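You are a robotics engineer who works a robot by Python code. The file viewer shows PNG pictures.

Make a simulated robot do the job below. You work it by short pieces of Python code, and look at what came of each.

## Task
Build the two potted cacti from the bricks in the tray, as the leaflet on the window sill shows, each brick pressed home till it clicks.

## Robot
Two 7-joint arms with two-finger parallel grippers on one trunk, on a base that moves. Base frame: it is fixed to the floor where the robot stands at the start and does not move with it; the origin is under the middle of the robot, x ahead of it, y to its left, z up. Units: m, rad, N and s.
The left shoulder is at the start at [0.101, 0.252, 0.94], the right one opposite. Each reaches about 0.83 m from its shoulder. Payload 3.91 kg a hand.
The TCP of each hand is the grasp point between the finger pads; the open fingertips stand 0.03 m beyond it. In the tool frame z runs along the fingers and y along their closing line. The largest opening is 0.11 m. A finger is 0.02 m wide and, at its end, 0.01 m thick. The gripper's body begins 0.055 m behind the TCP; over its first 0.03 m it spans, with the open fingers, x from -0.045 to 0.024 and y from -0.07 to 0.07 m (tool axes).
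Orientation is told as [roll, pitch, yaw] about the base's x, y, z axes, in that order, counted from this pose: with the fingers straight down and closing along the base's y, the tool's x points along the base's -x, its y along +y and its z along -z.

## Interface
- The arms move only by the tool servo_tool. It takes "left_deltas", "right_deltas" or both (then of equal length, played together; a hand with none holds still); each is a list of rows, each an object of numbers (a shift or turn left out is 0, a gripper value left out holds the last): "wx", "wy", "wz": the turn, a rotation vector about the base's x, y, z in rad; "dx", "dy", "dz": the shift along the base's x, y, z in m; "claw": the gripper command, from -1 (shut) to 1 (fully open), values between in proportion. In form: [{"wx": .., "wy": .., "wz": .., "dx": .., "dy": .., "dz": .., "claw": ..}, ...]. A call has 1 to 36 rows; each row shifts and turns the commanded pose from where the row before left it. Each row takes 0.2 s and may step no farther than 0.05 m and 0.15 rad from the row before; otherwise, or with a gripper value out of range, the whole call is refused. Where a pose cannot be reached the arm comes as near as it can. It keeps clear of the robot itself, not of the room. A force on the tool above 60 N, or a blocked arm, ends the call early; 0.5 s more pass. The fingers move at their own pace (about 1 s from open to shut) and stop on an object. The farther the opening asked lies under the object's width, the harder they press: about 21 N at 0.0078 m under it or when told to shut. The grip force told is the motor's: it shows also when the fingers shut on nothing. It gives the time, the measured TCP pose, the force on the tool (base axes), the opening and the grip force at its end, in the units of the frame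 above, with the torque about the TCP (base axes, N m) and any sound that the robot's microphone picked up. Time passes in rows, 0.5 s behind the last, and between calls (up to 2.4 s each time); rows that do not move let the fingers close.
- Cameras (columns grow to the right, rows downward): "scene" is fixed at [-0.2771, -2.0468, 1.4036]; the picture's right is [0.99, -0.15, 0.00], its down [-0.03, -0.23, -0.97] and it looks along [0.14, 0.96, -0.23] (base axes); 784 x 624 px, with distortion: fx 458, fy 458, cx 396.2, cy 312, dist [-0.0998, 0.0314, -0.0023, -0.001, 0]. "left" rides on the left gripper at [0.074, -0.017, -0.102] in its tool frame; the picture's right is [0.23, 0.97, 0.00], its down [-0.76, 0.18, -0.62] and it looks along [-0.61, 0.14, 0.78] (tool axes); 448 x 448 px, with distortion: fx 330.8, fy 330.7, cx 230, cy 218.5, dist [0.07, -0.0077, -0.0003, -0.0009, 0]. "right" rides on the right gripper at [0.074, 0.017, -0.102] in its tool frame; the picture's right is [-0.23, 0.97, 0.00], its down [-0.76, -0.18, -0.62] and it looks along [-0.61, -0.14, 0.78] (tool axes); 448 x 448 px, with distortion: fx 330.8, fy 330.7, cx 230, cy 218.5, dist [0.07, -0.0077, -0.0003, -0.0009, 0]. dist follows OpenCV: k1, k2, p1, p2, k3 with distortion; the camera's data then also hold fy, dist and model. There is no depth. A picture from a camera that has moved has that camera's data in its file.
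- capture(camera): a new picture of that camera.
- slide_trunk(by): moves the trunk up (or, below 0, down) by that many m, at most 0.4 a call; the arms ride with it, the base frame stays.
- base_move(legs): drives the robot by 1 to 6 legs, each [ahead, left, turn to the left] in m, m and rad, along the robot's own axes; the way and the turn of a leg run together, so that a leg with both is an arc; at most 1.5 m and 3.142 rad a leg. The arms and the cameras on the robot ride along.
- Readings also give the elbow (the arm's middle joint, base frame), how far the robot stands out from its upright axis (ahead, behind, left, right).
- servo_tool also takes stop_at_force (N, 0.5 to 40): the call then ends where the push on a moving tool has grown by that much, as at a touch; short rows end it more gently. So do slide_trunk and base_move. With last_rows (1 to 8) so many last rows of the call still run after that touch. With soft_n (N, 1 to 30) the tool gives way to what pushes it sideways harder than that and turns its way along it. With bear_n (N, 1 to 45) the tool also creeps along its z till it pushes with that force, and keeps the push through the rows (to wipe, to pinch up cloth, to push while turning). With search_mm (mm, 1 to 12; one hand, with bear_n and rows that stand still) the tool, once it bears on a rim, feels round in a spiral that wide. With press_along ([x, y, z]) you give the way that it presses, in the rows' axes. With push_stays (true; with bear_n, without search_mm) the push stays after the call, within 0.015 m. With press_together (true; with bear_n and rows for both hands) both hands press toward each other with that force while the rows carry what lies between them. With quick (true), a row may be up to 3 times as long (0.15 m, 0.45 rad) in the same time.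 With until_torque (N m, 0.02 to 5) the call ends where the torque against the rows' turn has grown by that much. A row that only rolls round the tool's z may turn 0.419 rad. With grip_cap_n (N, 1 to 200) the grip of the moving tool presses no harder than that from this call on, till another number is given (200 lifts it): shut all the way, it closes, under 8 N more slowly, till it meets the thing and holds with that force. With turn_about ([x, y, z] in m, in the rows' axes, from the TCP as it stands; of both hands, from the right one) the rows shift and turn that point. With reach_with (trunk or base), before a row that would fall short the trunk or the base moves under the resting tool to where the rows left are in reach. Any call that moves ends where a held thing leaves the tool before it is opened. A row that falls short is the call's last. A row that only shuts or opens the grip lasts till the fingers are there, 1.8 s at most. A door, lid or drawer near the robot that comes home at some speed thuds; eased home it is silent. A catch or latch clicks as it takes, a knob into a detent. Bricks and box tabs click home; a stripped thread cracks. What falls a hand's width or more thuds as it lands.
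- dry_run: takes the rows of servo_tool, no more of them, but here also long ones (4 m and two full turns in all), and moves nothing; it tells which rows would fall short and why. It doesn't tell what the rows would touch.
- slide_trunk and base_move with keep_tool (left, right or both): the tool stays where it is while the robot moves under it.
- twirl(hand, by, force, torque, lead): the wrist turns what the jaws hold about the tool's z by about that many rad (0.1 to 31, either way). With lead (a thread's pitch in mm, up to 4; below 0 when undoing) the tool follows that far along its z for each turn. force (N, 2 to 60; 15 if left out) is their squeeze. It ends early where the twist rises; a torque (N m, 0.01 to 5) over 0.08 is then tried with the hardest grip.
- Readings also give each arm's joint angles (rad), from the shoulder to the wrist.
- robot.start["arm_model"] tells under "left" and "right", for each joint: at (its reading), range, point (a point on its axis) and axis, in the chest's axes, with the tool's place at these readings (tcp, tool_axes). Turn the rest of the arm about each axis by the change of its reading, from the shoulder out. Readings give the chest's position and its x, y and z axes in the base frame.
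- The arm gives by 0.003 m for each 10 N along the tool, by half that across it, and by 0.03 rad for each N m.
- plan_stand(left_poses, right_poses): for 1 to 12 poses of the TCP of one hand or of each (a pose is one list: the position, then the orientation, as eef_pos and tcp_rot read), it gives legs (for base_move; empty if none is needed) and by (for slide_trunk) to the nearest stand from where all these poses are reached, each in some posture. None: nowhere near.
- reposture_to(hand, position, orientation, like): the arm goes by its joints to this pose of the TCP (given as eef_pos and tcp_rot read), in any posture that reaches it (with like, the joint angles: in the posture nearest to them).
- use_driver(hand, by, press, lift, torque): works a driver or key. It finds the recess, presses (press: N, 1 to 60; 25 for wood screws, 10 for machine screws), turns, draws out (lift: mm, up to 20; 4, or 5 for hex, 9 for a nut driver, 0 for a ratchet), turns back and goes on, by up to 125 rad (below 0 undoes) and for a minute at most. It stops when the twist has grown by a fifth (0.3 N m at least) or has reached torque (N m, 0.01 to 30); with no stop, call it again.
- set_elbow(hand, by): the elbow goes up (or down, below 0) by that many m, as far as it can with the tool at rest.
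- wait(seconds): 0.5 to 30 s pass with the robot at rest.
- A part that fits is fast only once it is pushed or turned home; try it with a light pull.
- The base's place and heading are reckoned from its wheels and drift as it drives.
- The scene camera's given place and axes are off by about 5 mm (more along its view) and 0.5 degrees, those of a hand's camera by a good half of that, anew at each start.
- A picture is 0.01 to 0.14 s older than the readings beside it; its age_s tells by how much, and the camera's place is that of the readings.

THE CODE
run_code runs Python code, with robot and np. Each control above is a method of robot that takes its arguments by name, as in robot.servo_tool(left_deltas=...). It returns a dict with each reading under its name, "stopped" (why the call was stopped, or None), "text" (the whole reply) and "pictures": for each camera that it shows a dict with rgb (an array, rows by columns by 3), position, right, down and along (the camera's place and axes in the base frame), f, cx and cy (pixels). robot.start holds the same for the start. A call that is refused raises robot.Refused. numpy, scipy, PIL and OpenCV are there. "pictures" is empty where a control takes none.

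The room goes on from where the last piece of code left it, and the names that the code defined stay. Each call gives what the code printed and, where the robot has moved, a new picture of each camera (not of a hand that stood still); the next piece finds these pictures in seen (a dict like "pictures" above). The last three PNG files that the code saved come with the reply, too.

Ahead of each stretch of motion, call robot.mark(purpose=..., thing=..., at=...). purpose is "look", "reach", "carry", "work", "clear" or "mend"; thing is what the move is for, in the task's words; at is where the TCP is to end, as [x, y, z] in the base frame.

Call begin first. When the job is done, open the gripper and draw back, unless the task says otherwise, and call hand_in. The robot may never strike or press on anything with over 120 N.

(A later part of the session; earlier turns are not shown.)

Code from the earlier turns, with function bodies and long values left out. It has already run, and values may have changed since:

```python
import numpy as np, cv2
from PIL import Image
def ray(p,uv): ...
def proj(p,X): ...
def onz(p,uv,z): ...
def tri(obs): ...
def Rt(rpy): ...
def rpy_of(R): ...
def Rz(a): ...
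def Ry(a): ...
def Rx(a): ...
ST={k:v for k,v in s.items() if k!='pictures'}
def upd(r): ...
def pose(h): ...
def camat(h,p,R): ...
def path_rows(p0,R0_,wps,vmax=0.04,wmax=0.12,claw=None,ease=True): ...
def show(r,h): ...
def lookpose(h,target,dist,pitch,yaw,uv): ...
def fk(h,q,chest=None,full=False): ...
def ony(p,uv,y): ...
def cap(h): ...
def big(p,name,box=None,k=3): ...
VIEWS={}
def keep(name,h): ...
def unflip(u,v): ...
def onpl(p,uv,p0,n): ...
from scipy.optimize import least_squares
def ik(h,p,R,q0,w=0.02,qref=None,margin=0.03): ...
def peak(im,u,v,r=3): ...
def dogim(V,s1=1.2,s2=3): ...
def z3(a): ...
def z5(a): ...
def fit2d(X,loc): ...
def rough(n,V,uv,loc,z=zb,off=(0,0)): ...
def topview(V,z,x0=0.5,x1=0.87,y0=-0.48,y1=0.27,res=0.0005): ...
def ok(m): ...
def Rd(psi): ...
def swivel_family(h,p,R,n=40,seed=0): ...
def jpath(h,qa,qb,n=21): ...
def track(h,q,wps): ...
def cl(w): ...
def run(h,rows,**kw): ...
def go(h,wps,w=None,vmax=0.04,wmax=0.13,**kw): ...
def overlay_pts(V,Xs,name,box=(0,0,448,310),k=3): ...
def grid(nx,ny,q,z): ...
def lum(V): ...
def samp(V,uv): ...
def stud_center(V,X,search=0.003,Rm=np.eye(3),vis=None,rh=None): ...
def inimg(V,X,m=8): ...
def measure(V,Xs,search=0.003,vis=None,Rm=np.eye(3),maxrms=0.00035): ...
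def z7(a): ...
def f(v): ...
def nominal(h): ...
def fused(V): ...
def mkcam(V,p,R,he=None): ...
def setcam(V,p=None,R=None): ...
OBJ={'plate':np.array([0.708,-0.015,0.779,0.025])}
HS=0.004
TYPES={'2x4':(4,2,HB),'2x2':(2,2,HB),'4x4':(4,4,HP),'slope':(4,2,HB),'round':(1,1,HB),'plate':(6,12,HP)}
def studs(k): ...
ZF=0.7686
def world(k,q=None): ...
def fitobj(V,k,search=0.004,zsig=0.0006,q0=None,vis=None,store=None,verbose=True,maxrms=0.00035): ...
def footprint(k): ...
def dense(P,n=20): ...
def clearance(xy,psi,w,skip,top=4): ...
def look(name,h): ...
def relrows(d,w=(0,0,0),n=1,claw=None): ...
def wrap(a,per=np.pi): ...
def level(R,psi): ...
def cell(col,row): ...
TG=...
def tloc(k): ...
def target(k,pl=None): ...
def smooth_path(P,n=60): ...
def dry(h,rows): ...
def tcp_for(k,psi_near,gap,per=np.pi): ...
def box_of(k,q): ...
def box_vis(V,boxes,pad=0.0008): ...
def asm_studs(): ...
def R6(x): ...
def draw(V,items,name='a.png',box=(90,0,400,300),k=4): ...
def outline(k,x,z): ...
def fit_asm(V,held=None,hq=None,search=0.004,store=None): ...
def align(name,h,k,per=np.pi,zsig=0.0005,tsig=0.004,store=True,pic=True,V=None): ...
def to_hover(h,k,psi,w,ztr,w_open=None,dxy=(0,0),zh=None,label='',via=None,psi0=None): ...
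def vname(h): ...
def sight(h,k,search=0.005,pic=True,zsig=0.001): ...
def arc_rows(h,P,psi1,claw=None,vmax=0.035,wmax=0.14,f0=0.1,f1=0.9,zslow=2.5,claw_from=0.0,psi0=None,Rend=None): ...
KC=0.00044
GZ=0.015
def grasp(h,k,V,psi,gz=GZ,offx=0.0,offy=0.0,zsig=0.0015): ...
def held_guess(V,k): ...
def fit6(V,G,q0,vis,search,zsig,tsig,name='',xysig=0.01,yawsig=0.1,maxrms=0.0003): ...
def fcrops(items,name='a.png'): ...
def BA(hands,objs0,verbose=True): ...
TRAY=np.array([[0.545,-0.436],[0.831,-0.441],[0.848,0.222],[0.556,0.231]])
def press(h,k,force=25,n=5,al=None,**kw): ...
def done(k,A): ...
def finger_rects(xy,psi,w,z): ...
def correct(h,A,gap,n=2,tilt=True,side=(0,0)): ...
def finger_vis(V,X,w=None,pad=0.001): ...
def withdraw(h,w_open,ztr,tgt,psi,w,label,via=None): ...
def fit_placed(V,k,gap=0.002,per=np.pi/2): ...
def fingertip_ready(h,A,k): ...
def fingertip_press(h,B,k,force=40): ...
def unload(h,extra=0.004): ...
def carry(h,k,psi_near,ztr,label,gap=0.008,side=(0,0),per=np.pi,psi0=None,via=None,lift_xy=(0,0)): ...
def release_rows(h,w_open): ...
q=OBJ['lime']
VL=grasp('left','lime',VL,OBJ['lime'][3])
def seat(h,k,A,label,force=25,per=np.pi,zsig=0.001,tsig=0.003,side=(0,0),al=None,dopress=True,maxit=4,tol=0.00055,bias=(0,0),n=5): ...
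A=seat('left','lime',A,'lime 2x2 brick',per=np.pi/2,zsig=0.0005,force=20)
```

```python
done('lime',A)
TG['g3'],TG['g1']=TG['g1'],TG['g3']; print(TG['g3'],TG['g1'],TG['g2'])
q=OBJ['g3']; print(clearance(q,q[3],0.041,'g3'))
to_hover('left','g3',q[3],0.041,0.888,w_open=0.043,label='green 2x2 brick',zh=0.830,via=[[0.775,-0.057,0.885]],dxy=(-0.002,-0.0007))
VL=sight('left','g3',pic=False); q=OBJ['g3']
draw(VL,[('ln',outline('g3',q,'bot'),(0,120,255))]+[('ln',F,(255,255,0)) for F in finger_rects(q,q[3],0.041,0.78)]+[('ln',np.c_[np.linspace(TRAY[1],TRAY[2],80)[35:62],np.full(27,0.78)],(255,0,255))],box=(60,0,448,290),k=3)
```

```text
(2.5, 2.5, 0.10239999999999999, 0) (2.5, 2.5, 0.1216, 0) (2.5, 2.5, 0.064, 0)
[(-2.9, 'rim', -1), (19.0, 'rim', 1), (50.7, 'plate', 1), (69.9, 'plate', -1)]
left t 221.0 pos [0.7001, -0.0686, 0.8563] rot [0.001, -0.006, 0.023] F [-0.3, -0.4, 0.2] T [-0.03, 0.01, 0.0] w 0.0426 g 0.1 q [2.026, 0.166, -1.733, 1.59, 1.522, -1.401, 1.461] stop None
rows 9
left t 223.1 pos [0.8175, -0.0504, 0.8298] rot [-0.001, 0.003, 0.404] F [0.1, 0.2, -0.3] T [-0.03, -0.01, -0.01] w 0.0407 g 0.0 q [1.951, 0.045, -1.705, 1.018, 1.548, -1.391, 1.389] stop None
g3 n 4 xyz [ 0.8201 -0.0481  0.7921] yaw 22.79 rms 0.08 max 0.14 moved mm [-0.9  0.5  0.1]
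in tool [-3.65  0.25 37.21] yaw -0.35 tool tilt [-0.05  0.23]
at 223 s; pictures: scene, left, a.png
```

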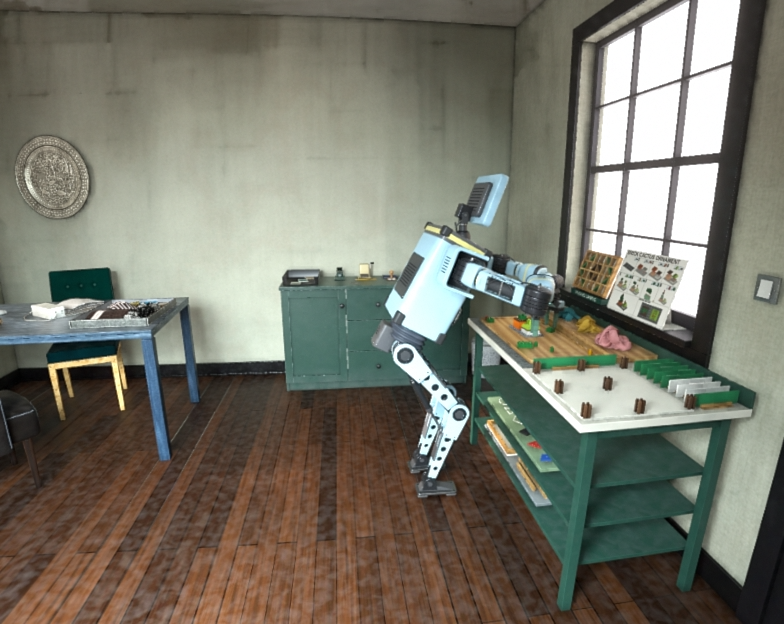

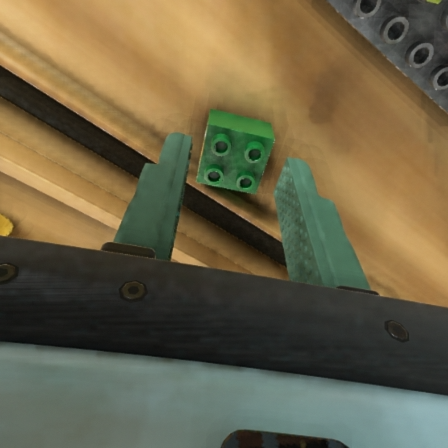

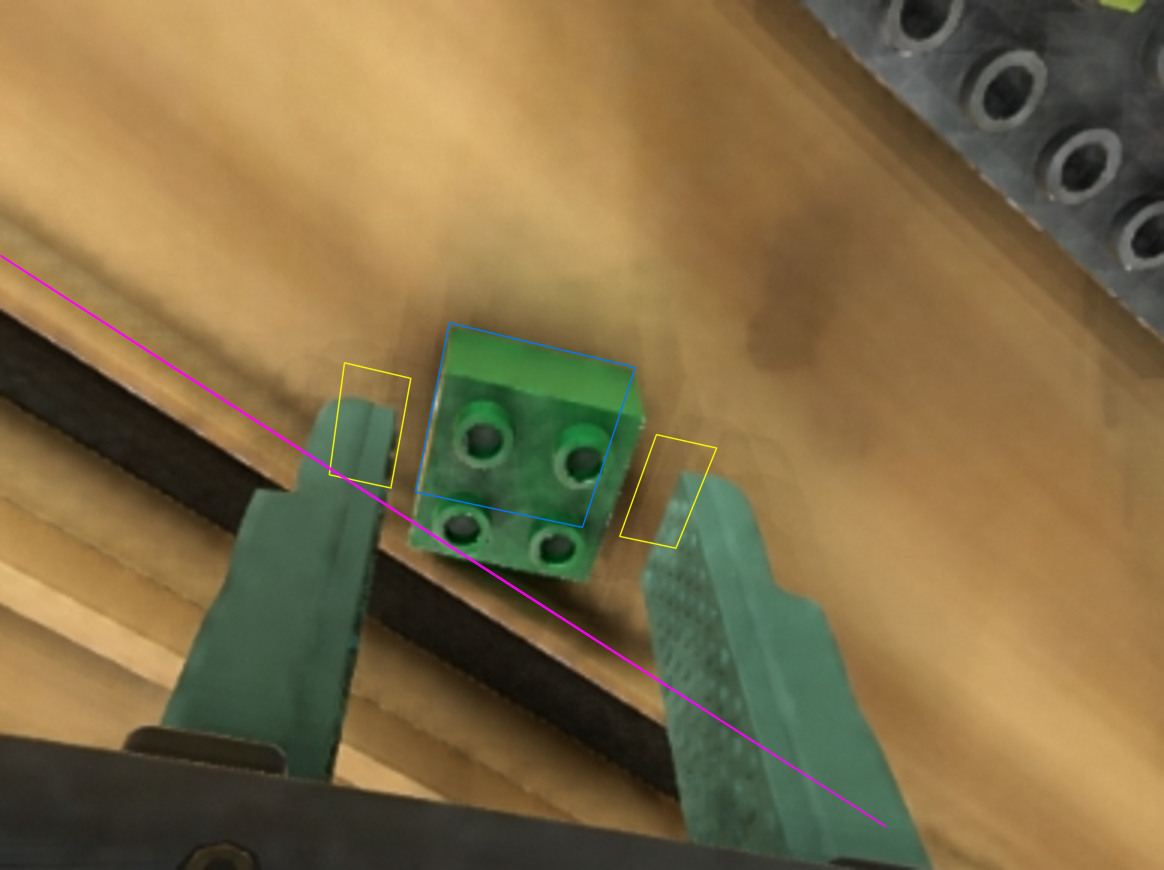

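```python
def line_planes(obs):
    # 3D line along y (x=a+b*y, z=c) from image points in several views
    def f(v):
        res=[]
        for V,uv in obs:
            X=onz(V,uv,v[2]); res.append(X[:,0]-v[0]-v[1]*X[:,1])
        return np.concatenate(res)
    o=least_squares(f,[0.85,0.02,0.78],x_scale=[1e-3,1e-2,1e-3]); return o.x,np.round(o.fun*1e3,1)
for n in('L1','L2','L3'): setcam(VIEWS[n])
off=np.array([60,0])
obs=[(VL,z3([(0,311),(275,485),(380,551),(665,727)])+off),(VIEWS['L2'],z3([(0,436),(205,512),(420,585),(985,772)])),(VIEWS['L1'],z3([(320,518),(600,582),(870,634)])),(VIEWS['L3'],z3([(0,272),(400,485),(545,562),(865,733)]))]
print(line_planes(obs))
print('inner foot',onz(VL,z3([(0,205),(200,335),(310,405)])+off,ZF),'inner top?',onz(VL,z3([(0,262),(200,390)])+off,0.78))
big(VL,'a.png',(40,40,200,200),7)
```

```text
(array([0.8432, 0.032 , 0.7927]), array([ 0.2,  0.4,  0.3, -0.2, -2.4,  0.4,  1.1,  0.9, -0. ,  1.7, -2.1,  0.5,  0. , -0.2, -0.6]))
inner foot [[ 0.8378 -0.1326  0.7686]
 [ 0.838  -0.1006  0.7686]
 [ 0.8379 -0.0803  0.7686]] inner top? [[ 0.8399 -0.1276  0.78  ]
 [ 0.8406 -0.0965  0.78  ]]
at 223 s; pictures: a.png
```

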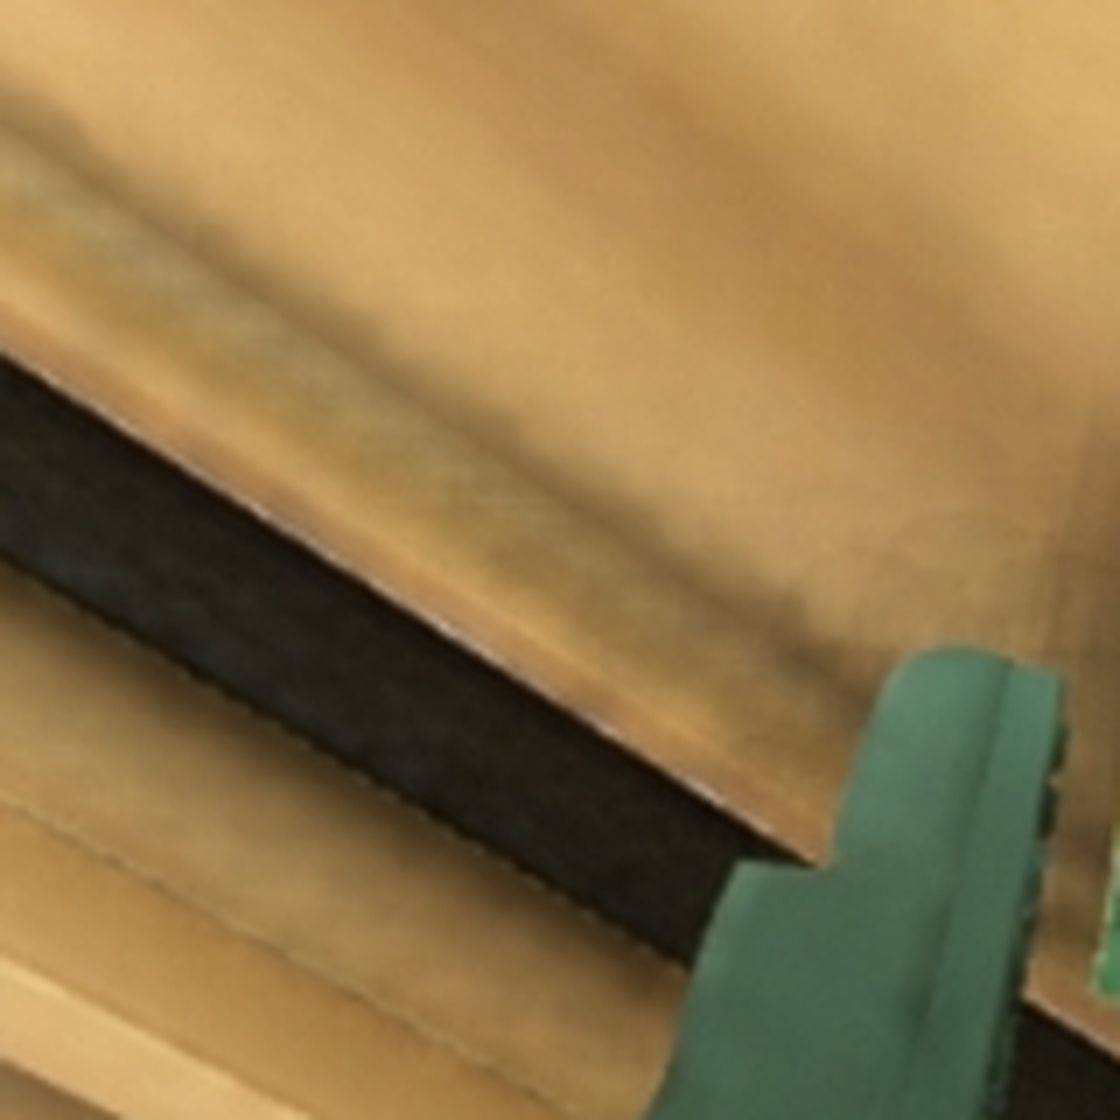

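```python
names=[n for n,V in VIEWS.items() if V['hand']=='right' and 'w' in V]
sel=[]
for n in names:
    V=VIEWS[n]; X=np.array([[0.834,-0.447,0.779]])
    if inimg(V,X)[0] and finger_vis(V,X)[0]: sel.append(n)
print(sel)
crops=[];CN=[]
for n in sel[:8]:
    V=VIEWS[n]; u=np.round(proj(V,[[0.834,-0.447,0.779]])[0]).astype(int)
    im=cv2.copyMakeBorder(V['rgb'],30,30,30,30,cv2.BORDER_CONSTANT)[u[1]+5:u[1]+55,u[0]+5:u[0]+55]; im=cv2.resize(im,None,fx=7,fy=7,interpolation=cv2.INTER_CUBIC)
    for z,col in((0.7686,(0,255,255)),(0.779,(255,0,255))):
        P=np.array([[0.80,-0.4455,z],[0.833,-0.4455,z],[0.834,-0.42,z]]); w=(proj(V,P)-u+25+0.5)*7
        cv2.polylines(im,[w.astype(np.int32)],False,col,1,cv2.LINE_AA)
    cv2.putText(im,n,(5,20),0,0.7,(255,255,255),2); crops.append(im); print(n,u,V['position'])
while len(crops)%4: crops.append(np.zeros_like(crops[0]))
Image.fromarray(np.vstack([np.hstack(crops[i:i+4]) for i in range(0,len(crops),4)])).save('a.png')
```

```text
['R1', 'R2', 'R3', 'R4', 'R110', 'R152', 'R153']
R1 [187 194] [ 0.5609 -0.3123  1.2155]
R2 [193 219] [ 0.5498 -0.4177  1.1252]
R3 [146 207] [ 0.6229 -0.2946  1.1069]
R4 [280 251] [ 0.5429 -0.4418  1.0756]
R110 [ 23 272] [ 0.7038 -0.2641  0.939 ]
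R152 [ 51 123] [ 0.7357 -0.4903  0.932 ]
R153 [ 14 141] [ 0.735 -0.485  0.906]
at 223 s; pictures: a.png
```

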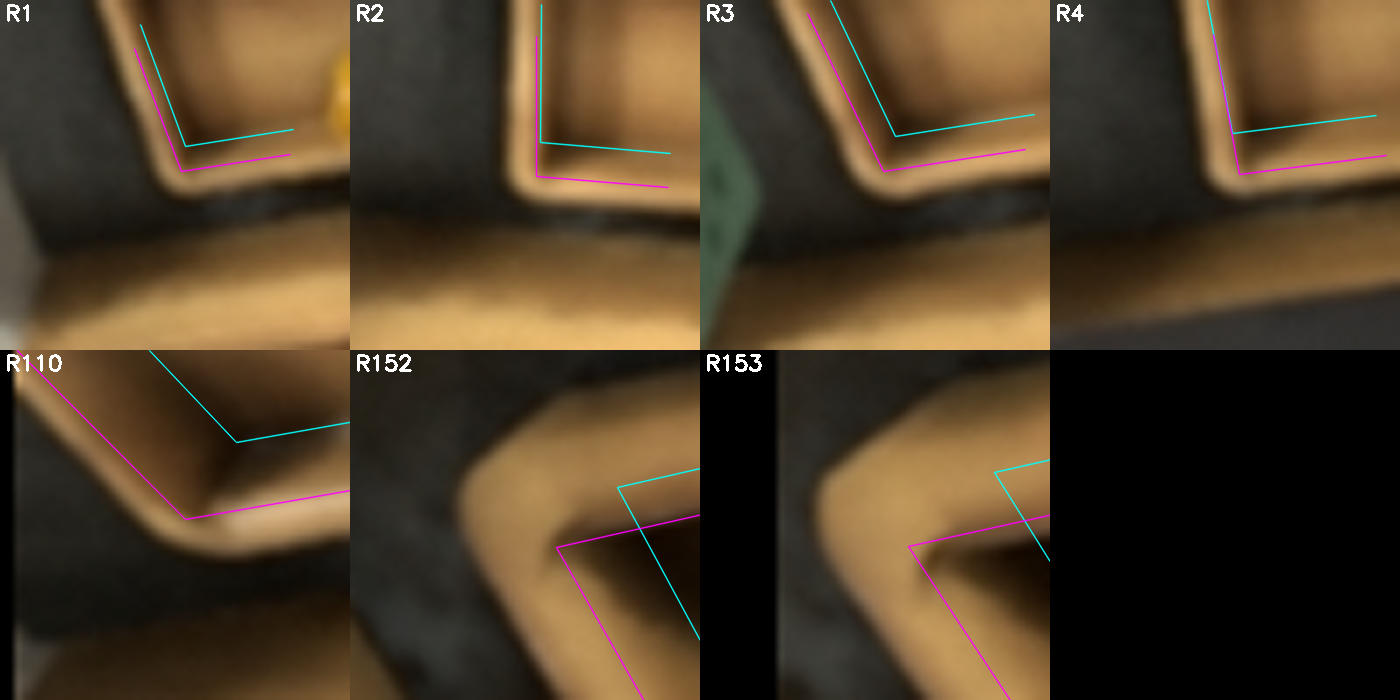

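```python
TRAY=np.array([[0.545,-0.441],[0.833,-0.4455],[0.8445,0.226],[0.556,0.231]])
VL=grasp('left','g3',VL,OBJ['g3'][3],gz=0.017,offx=-0.003)
assert VL is not None
p0=pose('left')[0]; wait_p=[0.71,0.235,0.915]
rows=arc_rows('left',[[p0[0]-0.004,p0[1],0.86],[0.79,0.10,0.905],wait_p],0.03,f0=0.25,f1=1.0,vmax=0.04)
assert dry('left',rows)
robot.mark(purpose='carry',thing='green 2x2 brick',at=wait_p)
run('left',rows)
q=OBJ['g4']; print(clearance(q,q[3],0.043,'g4'))
to_hover('right','g4',q[3]+np.pi,0.043,0.86,label='green 2x4 brick',zh=0.830)
VR=sight('right','g4')
```

```text
step [  0.4   0.4 -20.2] [ 0.13 -0.19 -0.35]
left t 224.4 pos [0.8186, -0.049, 0.8099] rot [-0.003, 0.002, 0.402] F [-0.4, -0.6, 0.0] T [0.02, 0.01, -0.03] w 0.0407 g 0.0 q [1.918, 0.037, -1.712, 0.988, 1.529, -1.365, 1.372] stop None
left t 224.9 pos [0.8186, -0.0489, 0.8099] rot [-0.004, 0.003, 0.393] F [-0.2, 0.7, -0.5] T [0.01, 0.0, 0.0] w 0.0306 g 20.5 q [1.916, 0.037, -1.71, 0.988, 1.527, -1.365, 1.363] stop None
g3 n 4 xyz [ 0.8208 -0.048   0.7925] yaw 22.41 rms 0.12 max 0.23 moved mm [-0.9 -0.5  0. ]
in hand [-1.95 -0.13 16.99] -0.14
left t 228.0 pos [0.7097, 0.236, 0.9121] rot [0.002, -0.004, 0.036] F [-0.7, -0.3, -0.2] T [0.0, 0.0, 0.01] w 0.0306 g 20.9 q [2.152, 0.993, -1.71, 1.929, 1.583, -1.489, 0.972] stop None
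[(24.8, 'rim', -1), (33.9, 'c1', 1), (38.2, 'rim', 1), (46.7, 'c1', -1)]
rows 5
right t 229.3 pos [0.5902, -0.2508, 0.8278] rot [0.001, 0.002, 2.874] F [-0.2, 0.0, 0.3] T [0.04, -0.04, -0.01] w 0.0435 g 0.1 q [1.621, 0.904, -1.417, 2.302, 1.229, -1.602, -1.508] stop None
g4 n 8 xyz [ 0.5912 -0.2526  0.7922] yaw -14.95 rms 0.08 max 0.18 moved mm [-0.  -0.9  0.2]
in tool [ 0.89  0.77 36.31] yaw 0.35 tool tilt [0.09 0.05]
at 229 s; pictures: scene, right, left, a.png
```

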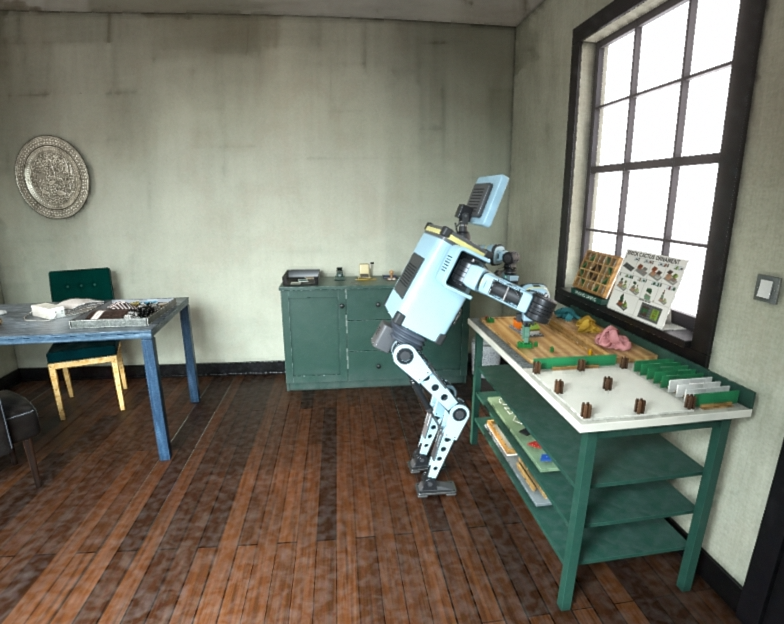

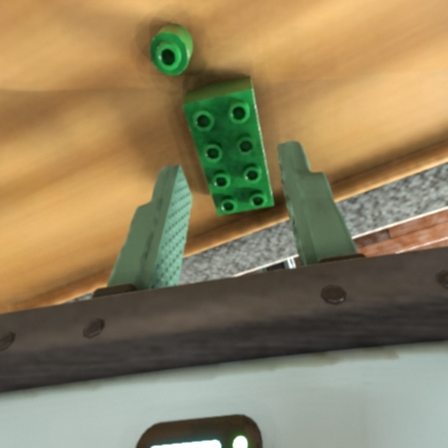

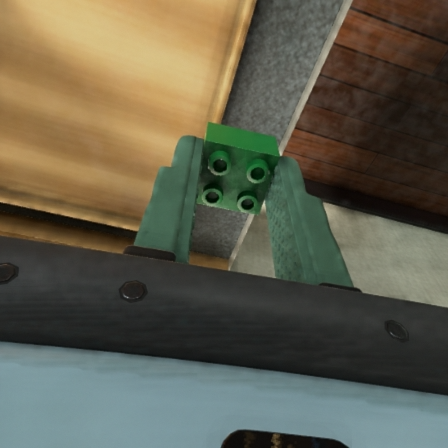

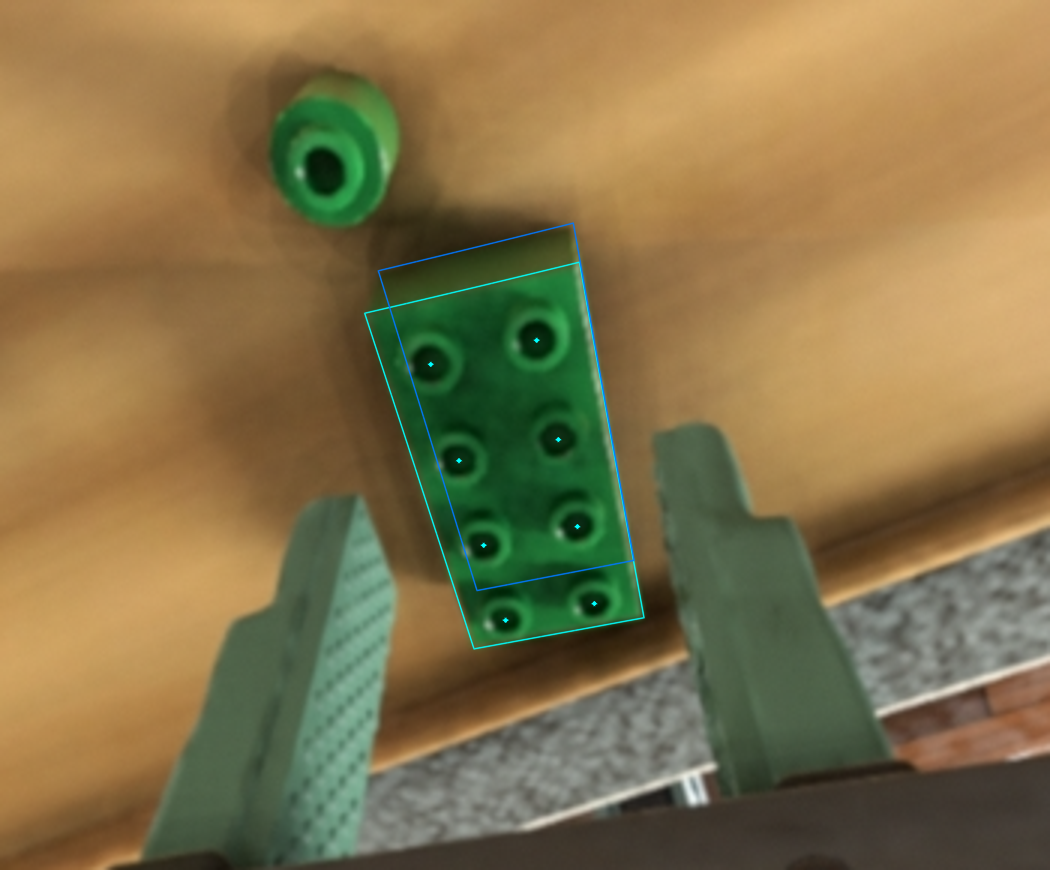

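```python
VR=grasp('right','g4',VR,OBJ['g4'][3]+np.pi)
if VR is not None:
    carry('right','g4',1.6,0.899,'green 2x4 brick',gap=0.0085,psi0=rpy_of(pose('right')[1])[2]%(2*np.pi))
    A=align(vname('right'),'right','g4',zsig=0.001,tsig=0.003,store=False)
```

```text
step [  0.7  -1.  -21.3] [0.1  0.03 0.35]
right t 230.7 pos [0.5925, -0.2518, 0.8074] rot [0.001, 0.002, 2.883] F [0.0, 0.2, 0.6] T [-0.03, 0.0, 0.02] w 0.0435 g 0.1 q [1.583, 0.902, -1.459, 2.271, 1.169, -1.557, -1.532] stop None
right t 231.2 pos [0.5926, -0.2516, 0.8074] rot [0.001, 0.002, 2.883] F [0.5, -0.9, -0.2] T [-0.02, 0.0, 0.0] w 0.0305 g 20.9 q [1.583, 0.902, -1.459, 2.271, 1.169, -1.557, -1.532] stop None
g4 n 8 xyz [ 0.5926 -0.2522  0.7921] yaw -14.66 rms 0.18 max 0.43 moved mm [ 0.3 -0.4 -0.7]
in hand [ 0.39  0.36 15.72] 0.15
rows 17 to [0.6989 0.0266 0.8866] 91.6
right t 234.9 pos [0.6974, 0.0264, 0.888] rot [0.0, 0.002, 1.605] F [-1.0, -0.1, 0.4] T [0.01, -0.02, -0.02] w 0.0305 g 21.3 q [1.834, -0.014, -1.405, 1.429, 1.314, -1.703, -0.201] stop None
g4 n 7 xyz [0.6979 0.0259 0.8727] yaw -88.04 tilt [0.1  0.01] rms 0.15 max 0.26 d mm [ 0.1 -0.1 -0. ]
asm n 17 xyz [ 0.7011 -0.0223  0.779 ] yaw 1.97 tilt [-0.1  0. ] rms 0.19 max 0.34 d mm [ 1.1 -0.5 -0.2]
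OFFSET mm [-1.57  0.24 10.56] yaw deg -0.01 tilt deg [0.2  0.01]
in tool [ 0.48  0.21 15.73] tool tilt [-0.02  0.11]
at 235 s; pictures: scene, right, a.png
```

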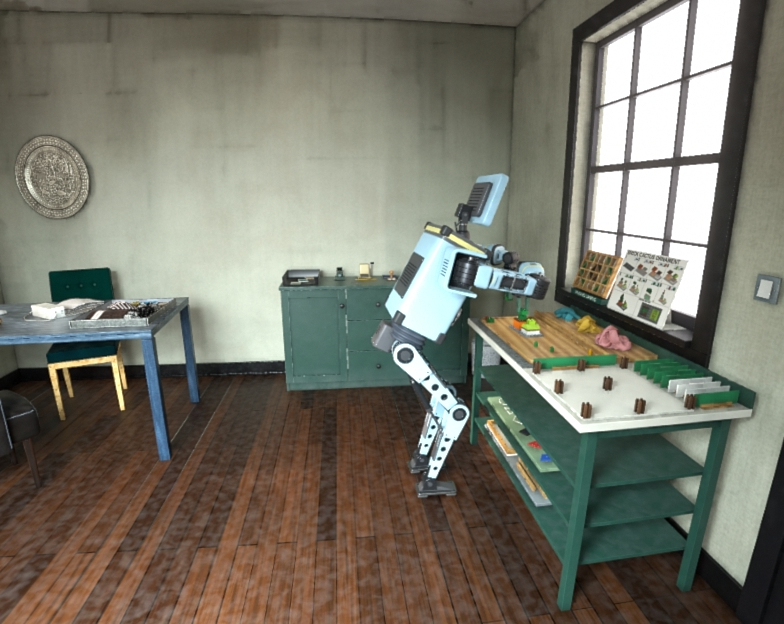

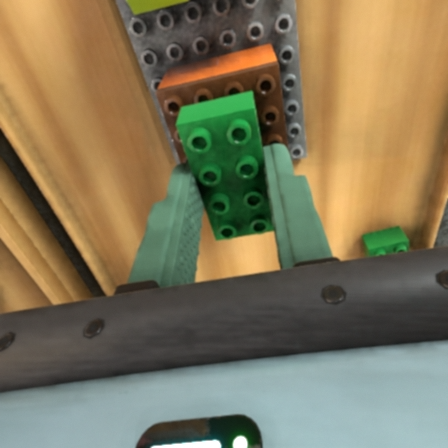

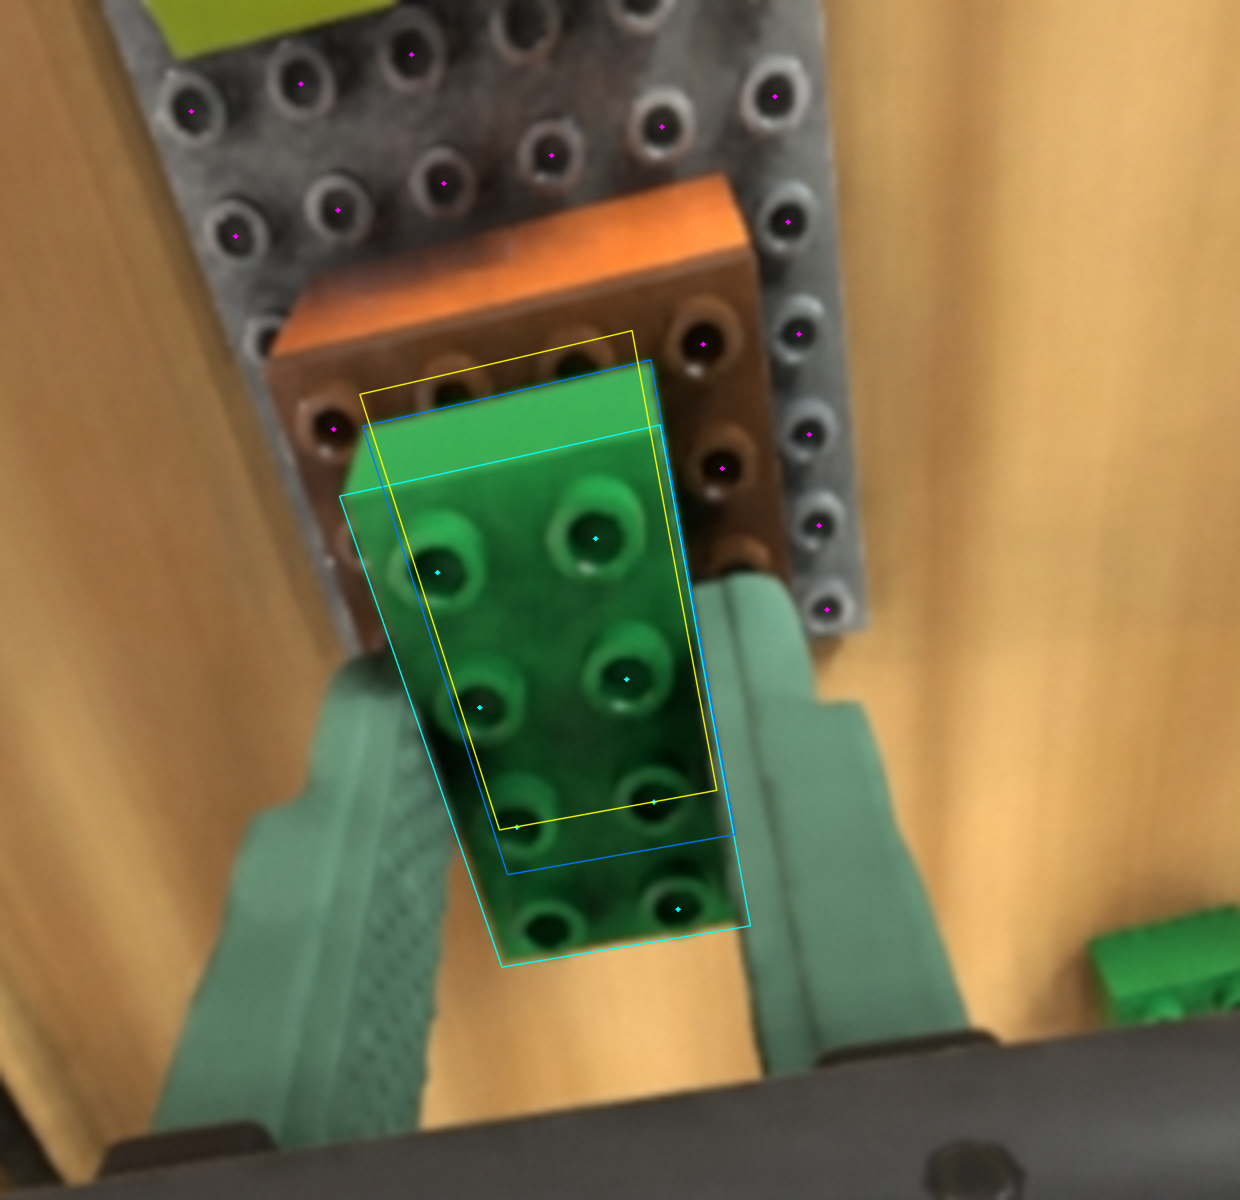

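```python
OBJ['plate']=np.r_[A['xa'][:2],0.7792,A['xa'][3]]
A=seat('right','g4',A,'green 2x4 brick',force=20)
```

```text
step mm [ 1.58 -0.21 -6.46]
right t 235.9 pos [0.6984, 0.0248, 0.8817] rot [-0.002, 0.002, 1.605] F [-0.8, -1.0, 2.8] T [-0.07, -0.02, -0.02] w 0.0305 g 21.4 q [1.824, -0.01, -1.41, 1.428, 1.304, -1.693, -0.206] stop None
g4 n 8 xyz [0.6983 0.0244 0.8669] yaw -88.02 tilt [ 0.09 -0.01] rms 0.14 max 0.21 d mm [ 0.1 -0.1  0. ]
asm n 18 xyz [ 0.7009 -0.0229  0.7796] yaw 1.92 tilt [-0.17 -0.13] rms 0.27 max 0.64 d mm [-0.2 -0.6  0.4]
OFFSET mm [-0.8  -0.76  4.26] yaw deg 0.05 tilt deg [0.26 0.12]
in tool [ 0.51  0.22 15.68] tool tilt [-0.15  0.15]
step mm [0.65 0.67 0.79]
right t 236.6 pos [0.6993, 0.0268, 0.8819] rot [0.0, 0.002, 1.605] F [-0.5, -0.1, 0.3] T [0.0, 0.03, 0.01] w 0.0305 g 20.5 q [1.824, -0.014, -1.41, 1.422, 1.306, -1.695, -0.208] stop None
g4 n 7 xyz [0.6985 0.0258 0.8671] yaw -88.03 tilt [0.1  0.03] rms 0.13 max 0.24 d mm [ 0.1 -0.1  0. ]
asm n 17 xyz [ 0.7008 -0.0223  0.7798] yaw 1.9 tilt [-0.02  0.02] rms 0.24 max 0.48 d mm [-0.3 -0.   0.6]
OFFSET mm [-0.73  0.22  4.1 ] yaw deg 0.07 tilt deg [0.12 0.  ]
in tool [ 0.5   0.22 15.71] tool tilt [0.05 0.11]
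step mm [ 0.62 -0.17 -0.3 ]
right t 237.1 pos [0.699, 0.0286, 0.8817] rot [0.0, 0.002, 1.605] F [0.1, -0.2, 0.1] T [0.0, 0.01, 0.01] w 0.0305 g 21.2 q [1.826, -0.017, -1.41, 1.415, 1.306, -1.693, -0.211] stop None
g4 n 7 xyz [0.6991 0.0278 0.8666] yaw -88.05 tilt [0.1  0.05] rms 0.13 max 0.2 d mm [ 0.1 -0.1 -0. ]
asm n 17 xyz [ 0.7004 -0.0213  0.7795] yaw 1.92 tilt [-0.11  0.02] rms 0.27 max 0.55 d mm [-0.7  1.1  0.3]
OFFSET mm [0.36 1.   4.02] yaw deg 0.03 tilt deg [0.2  0.03]
in tool [ 0.49  0.22 15.72] tool tilt [0.02 0.12]
step mm [-0.28 -0.86 -0.22]
right t 237.7 pos [0.7016, 0.0257, 0.8817] rot [0.0, 0.0, 1.605] F [-1.1, 0.3, 1.2] T [0.01, 0.0, 0.01] w 0.0305 g 20.9 q [1.824, -0.012, -1.41, 1.417, 1.304, -1.691, -0.213] stop None
g4 n 8 xyz [0.7009 0.025  0.866 ] yaw -88.05 tilt [0.13 0.02] rms 0.14 max 0.23 d mm [ 0.1 -0.1  0. ]
asm n 16 xyz [ 0.7022 -0.0233  0.7793] yaw 1.79 tilt [-0.17 -0.11] rms 0.22 max 0.55 d mm [ 1.2 -1.   0.1]
OFFSET mm [0.22 0.2  3.62] yaw deg 0.16 tilt deg [0.3  0.13]
in tool [ 0.5   0.23 15.7 ] tool tilt [0.04 0.09]
right t 238.9 pos [0.7004, 0.0254, 0.878] rot [-0.002, 0.0, 1.601] F [-0.4, -2.1, 19.4] T [-0.1, 0.13, -0.11] w 0.0305 g 21.0 q [1.817, -0.014, -1.414, 1.412, 1.295, -1.686, -0.215] stop None
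  >> heard: click
g4 n 8 xyz [0.7001 0.0255 0.8622] yaw -88.23 tilt [0.08 0.04] rms 0.15 max 0.26 d mm [ 0.1 -0.1  0.2]
asm n 16 xyz [ 0.7014 -0.0227  0.7791] yaw 1.75 tilt [-0.13 -0.01] rms 0.25 max 0.72 d mm [ 0.4 -0.4 -0.1]
OFFSET mm [ 0.14  0.17 -0.03] yaw deg 0.03 tilt deg [0.21 0.04]
in tool [ 0.53  0.23 15.56] tool tilt [-0.11  0.04]
at 239 s; pictures: scene, right, a.png
```

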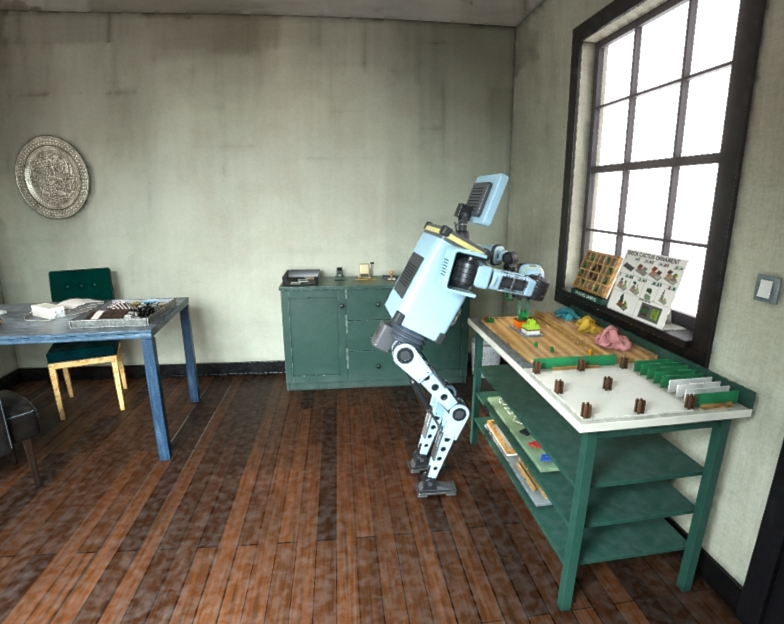

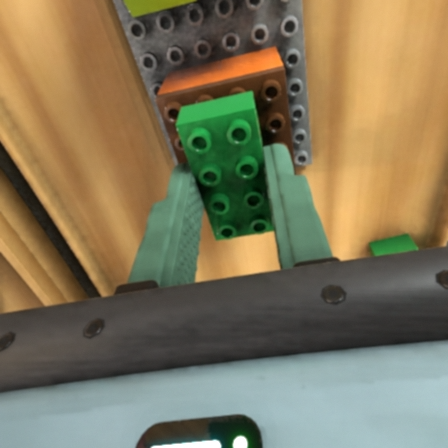

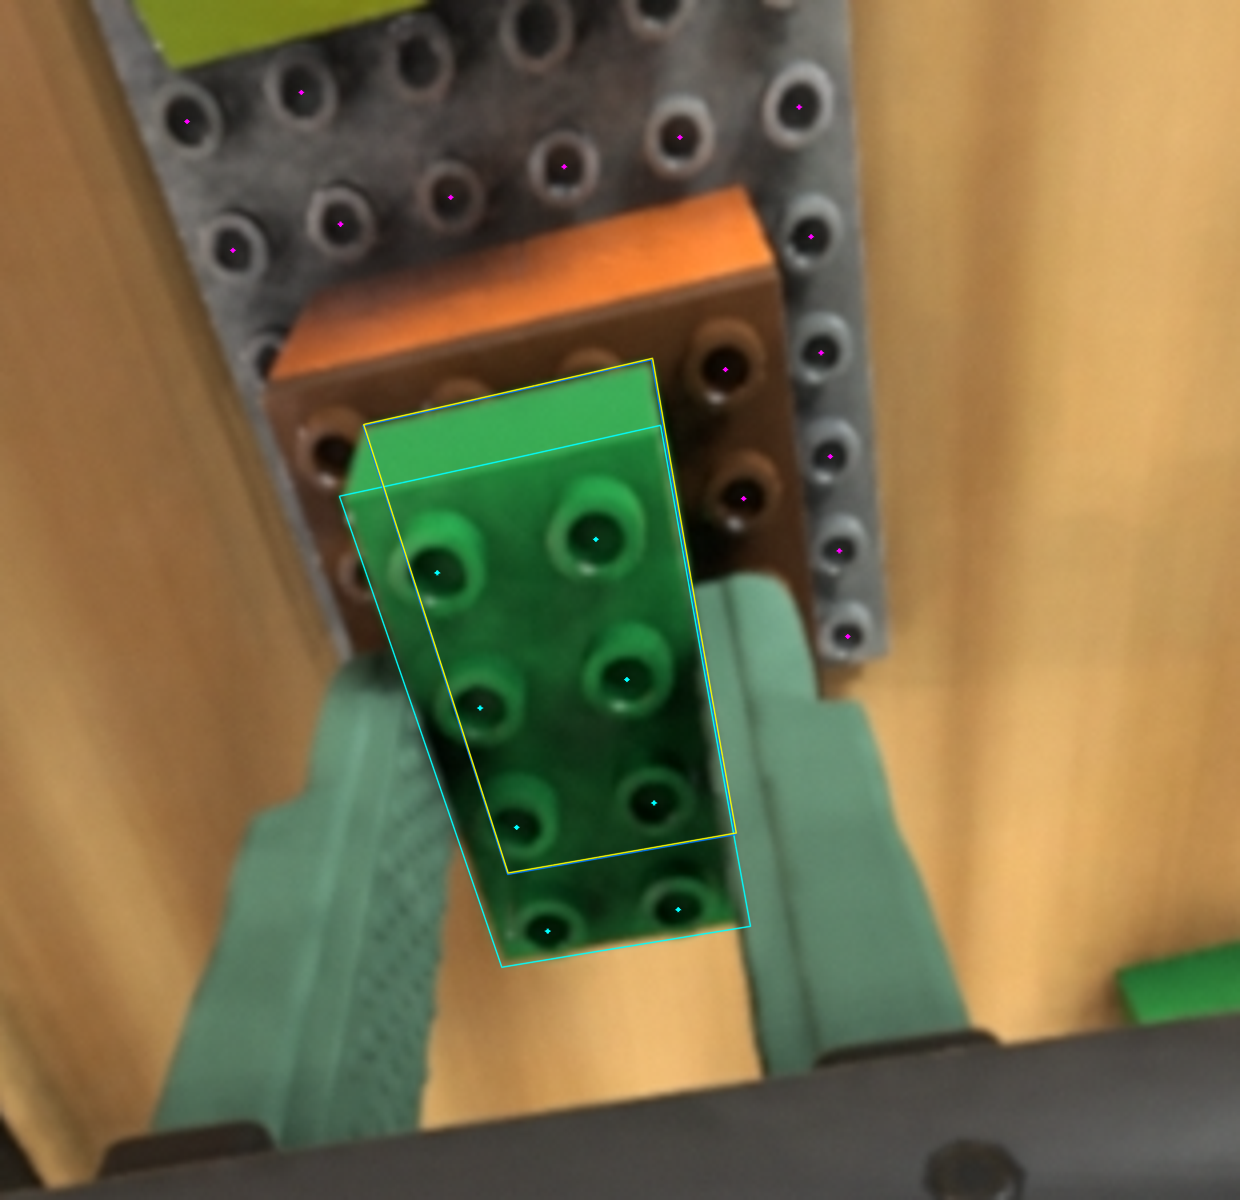

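```python
done('g4',A)
q=OBJ['yel']; print(q,clearance(q+[-0.003,0,0,0],0,0.028,'yel'))
to_hover('right','yel',0.0,0.028,0.905,w_open=0.043,label='yellow round brick',zh=0.831,dxy=(-0.003,0),via=[[0.755,-0.17,0.90]])
VR=sight('right','yel',pic=False,zsig=0.0001); q=OBJ['yel']
draw(VR,[('ln',outline('yel',q,'bot'),(0,120,255)),('ln',outline('yel',q,'top'),(0,255,255)),('pts',world('yel'),(0,255,255))]+[('ln',F,(255,255,0)) for F in finger_rects(q+[-0.003,0,0,0],0,0.028,0.779)]+[('ln',np.c_[np.linspace(TRAY[1],TRAY[2],80)[:15],np.full(15,0.779)],(255,0,255))],box=(130,60,330,240),k=6)
```

```text
[ 0.823  -0.3993  0.792  -0.    ] [(2.9, 'rim', -1), (3.5, 'rim', 1), (127.1, 'c2', 1), (143.9, 'c2', -1)]
right t 239.8 pos [0.7002, 0.0255, 0.8779] rot [-0.002, 0.001, 1.594] F [0.1, -0.1, -0.5] T [0.0, 0.01, -0.01] w 0.0425 g 0.0 q [1.815, -0.012, -1.41, 1.419, 1.295, -1.689, -0.204] stop None
rows 16
right t 243.4 pos [0.8208, -0.3998, 0.8318] rot [0.004, -0.006, 0.005] F [0.4, 0.2, 0.5] T [0.0, -0.01, -0.04] w 0.0277 g 0.1 q [1.667, 0.778, -1.19, 1.321, 1.276, -1.578, 0.478] stop None
yel n 1 xyz [ 0.8242 -0.3996  0.792 ] yaw -0.0 rms 0.0 max 0.0 moved mm [ 1.2 -0.3  0. ]
in tool [-2.99 -0.02 40.36] yaw -0.25 tool tilt [ 0.24 -0.39]
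at 243 s; pictures: scene, right, a.png
```

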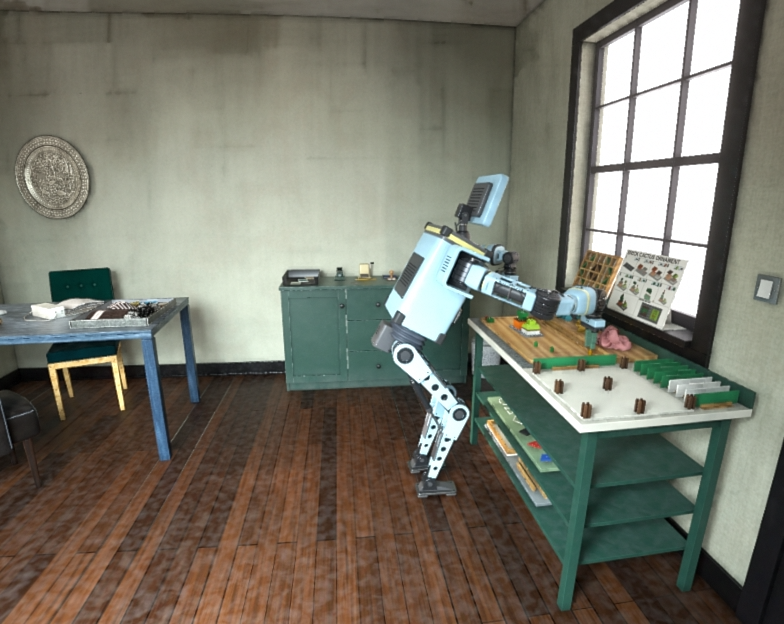

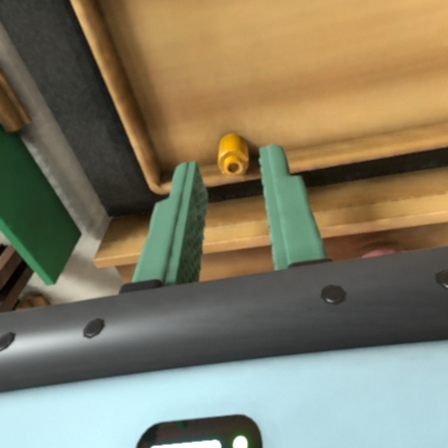

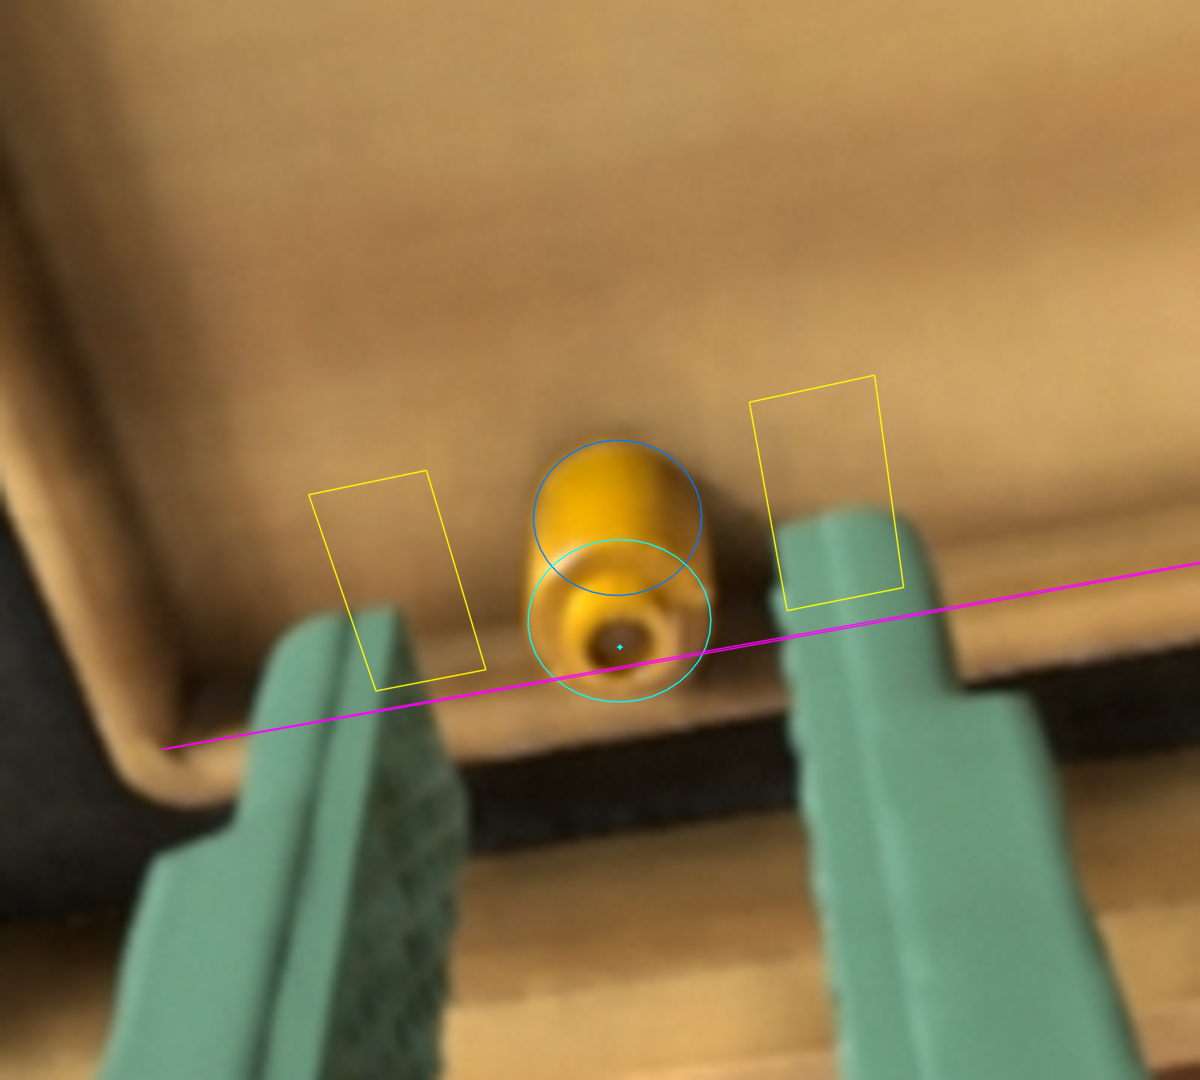

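```python
import inspect
VR=sight('right','yel',zsig=0.0001)
print(pose('right')[0], TYPES, HS, GZ, KC)
```

```text
yel n 1 xyz [ 0.8242 -0.3996  0.792 ] yaw -0.0 rms 0.0 max 0.0 moved mm [-0.  0.  0.]
in tool [-2.98 -0.01 40.36] yaw -0.25 tool tilt [ 0.24 -0.39]
[ 0.8208 -0.3998  0.8318] {'2x4': (4, 2, 0.0192), '2x2': (2, 2, 0.0192), '4x4': (4, 4, 0.0064), 'slope': (4, 2, 0.0192), 'round': (1, 1, 0.0192), 'plate': (6, 12, 0.0064)} 0.004 0.015 0.00044
at 243 s; pictures: a.png
```

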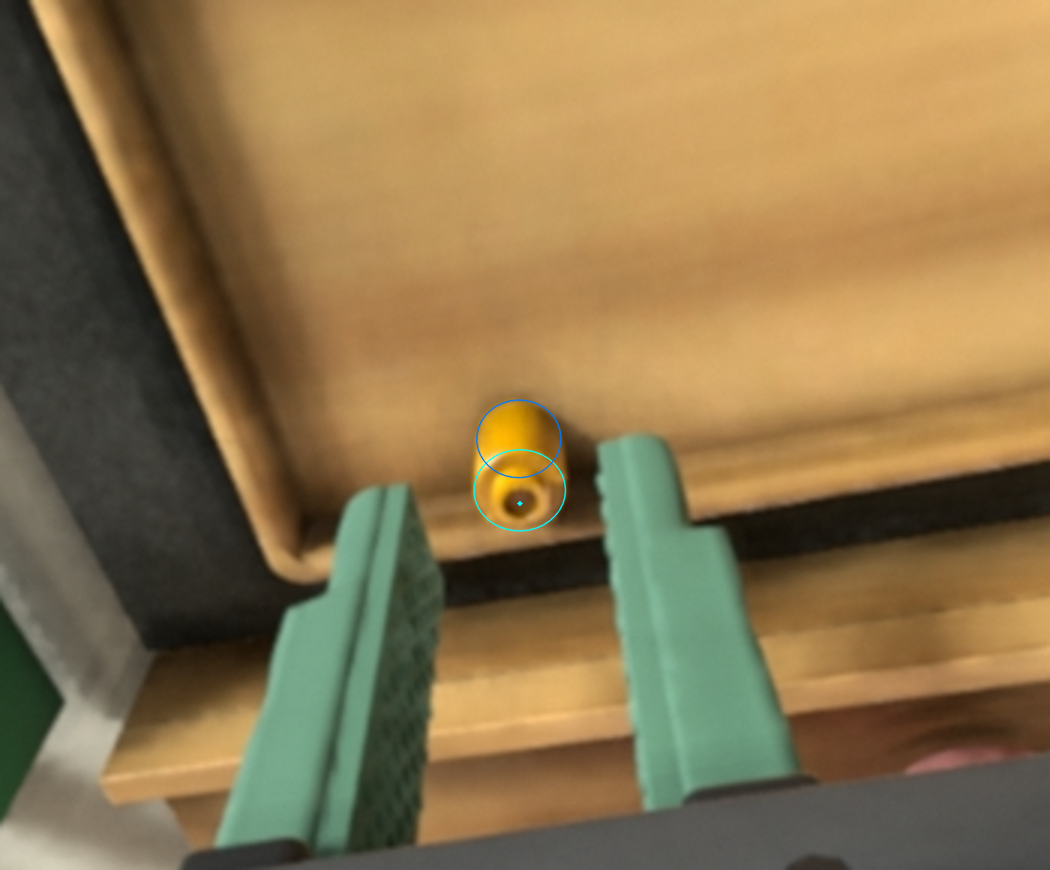

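```python
q=OBJ['yel']
robot.mark(purpose='reach',thing='yellow round brick',at=[float(q[0]-0.003),float(q[1]),float(q[2]+0.016)])
V=grasp('right','yel',VR,0.0,gz=0.016,offx=-0.003,zsig=0.0001)
if V is not None:
    draw(V,[('pts',world('yel'),(0,255,255)),('ln',outline('yel',OBJ['yel'],'top'),(0,255,255)),('ln',outline('yel',OBJ['yel'],'bot'),(0,120,255))],box=(130,60,330,260),k=5)
```

```text
step [  0.3   0.2 -24.3] [-0.25  0.39 -0.25]
right t 244.9 pos [0.8192, -0.4001, 0.8057] rot [-0.003, 0.003, 0.005] F [-0.1, 0.6, -0.3] T [0.02, 0.0, 0.02] w 0.0277 g 0.0 q [1.632, 0.757, -1.201, 1.281, 1.253, -1.543, 0.461] stop None
right t 245.4 pos [0.8191, -0.4, 0.8056] rot [-0.003, 0.003, 0.006] F [0.5, -0.3, 0.8] T [0.02, 0.0, 0.0] w 0.0142 g 21.2 q [1.632, 0.757, -1.201, 1.281, 1.253, -1.543, 0.461] stop None
yel n 1 xyz [ 0.8244 -0.3996  0.7901] yaw -0.0 rms 0.0 max 0.0 moved mm [ 1.1 -0.1  0. ]
in hand [-4.12 -0.07 16.  ] -0.31
at 245 s; pictures: scene, right, a.png
```

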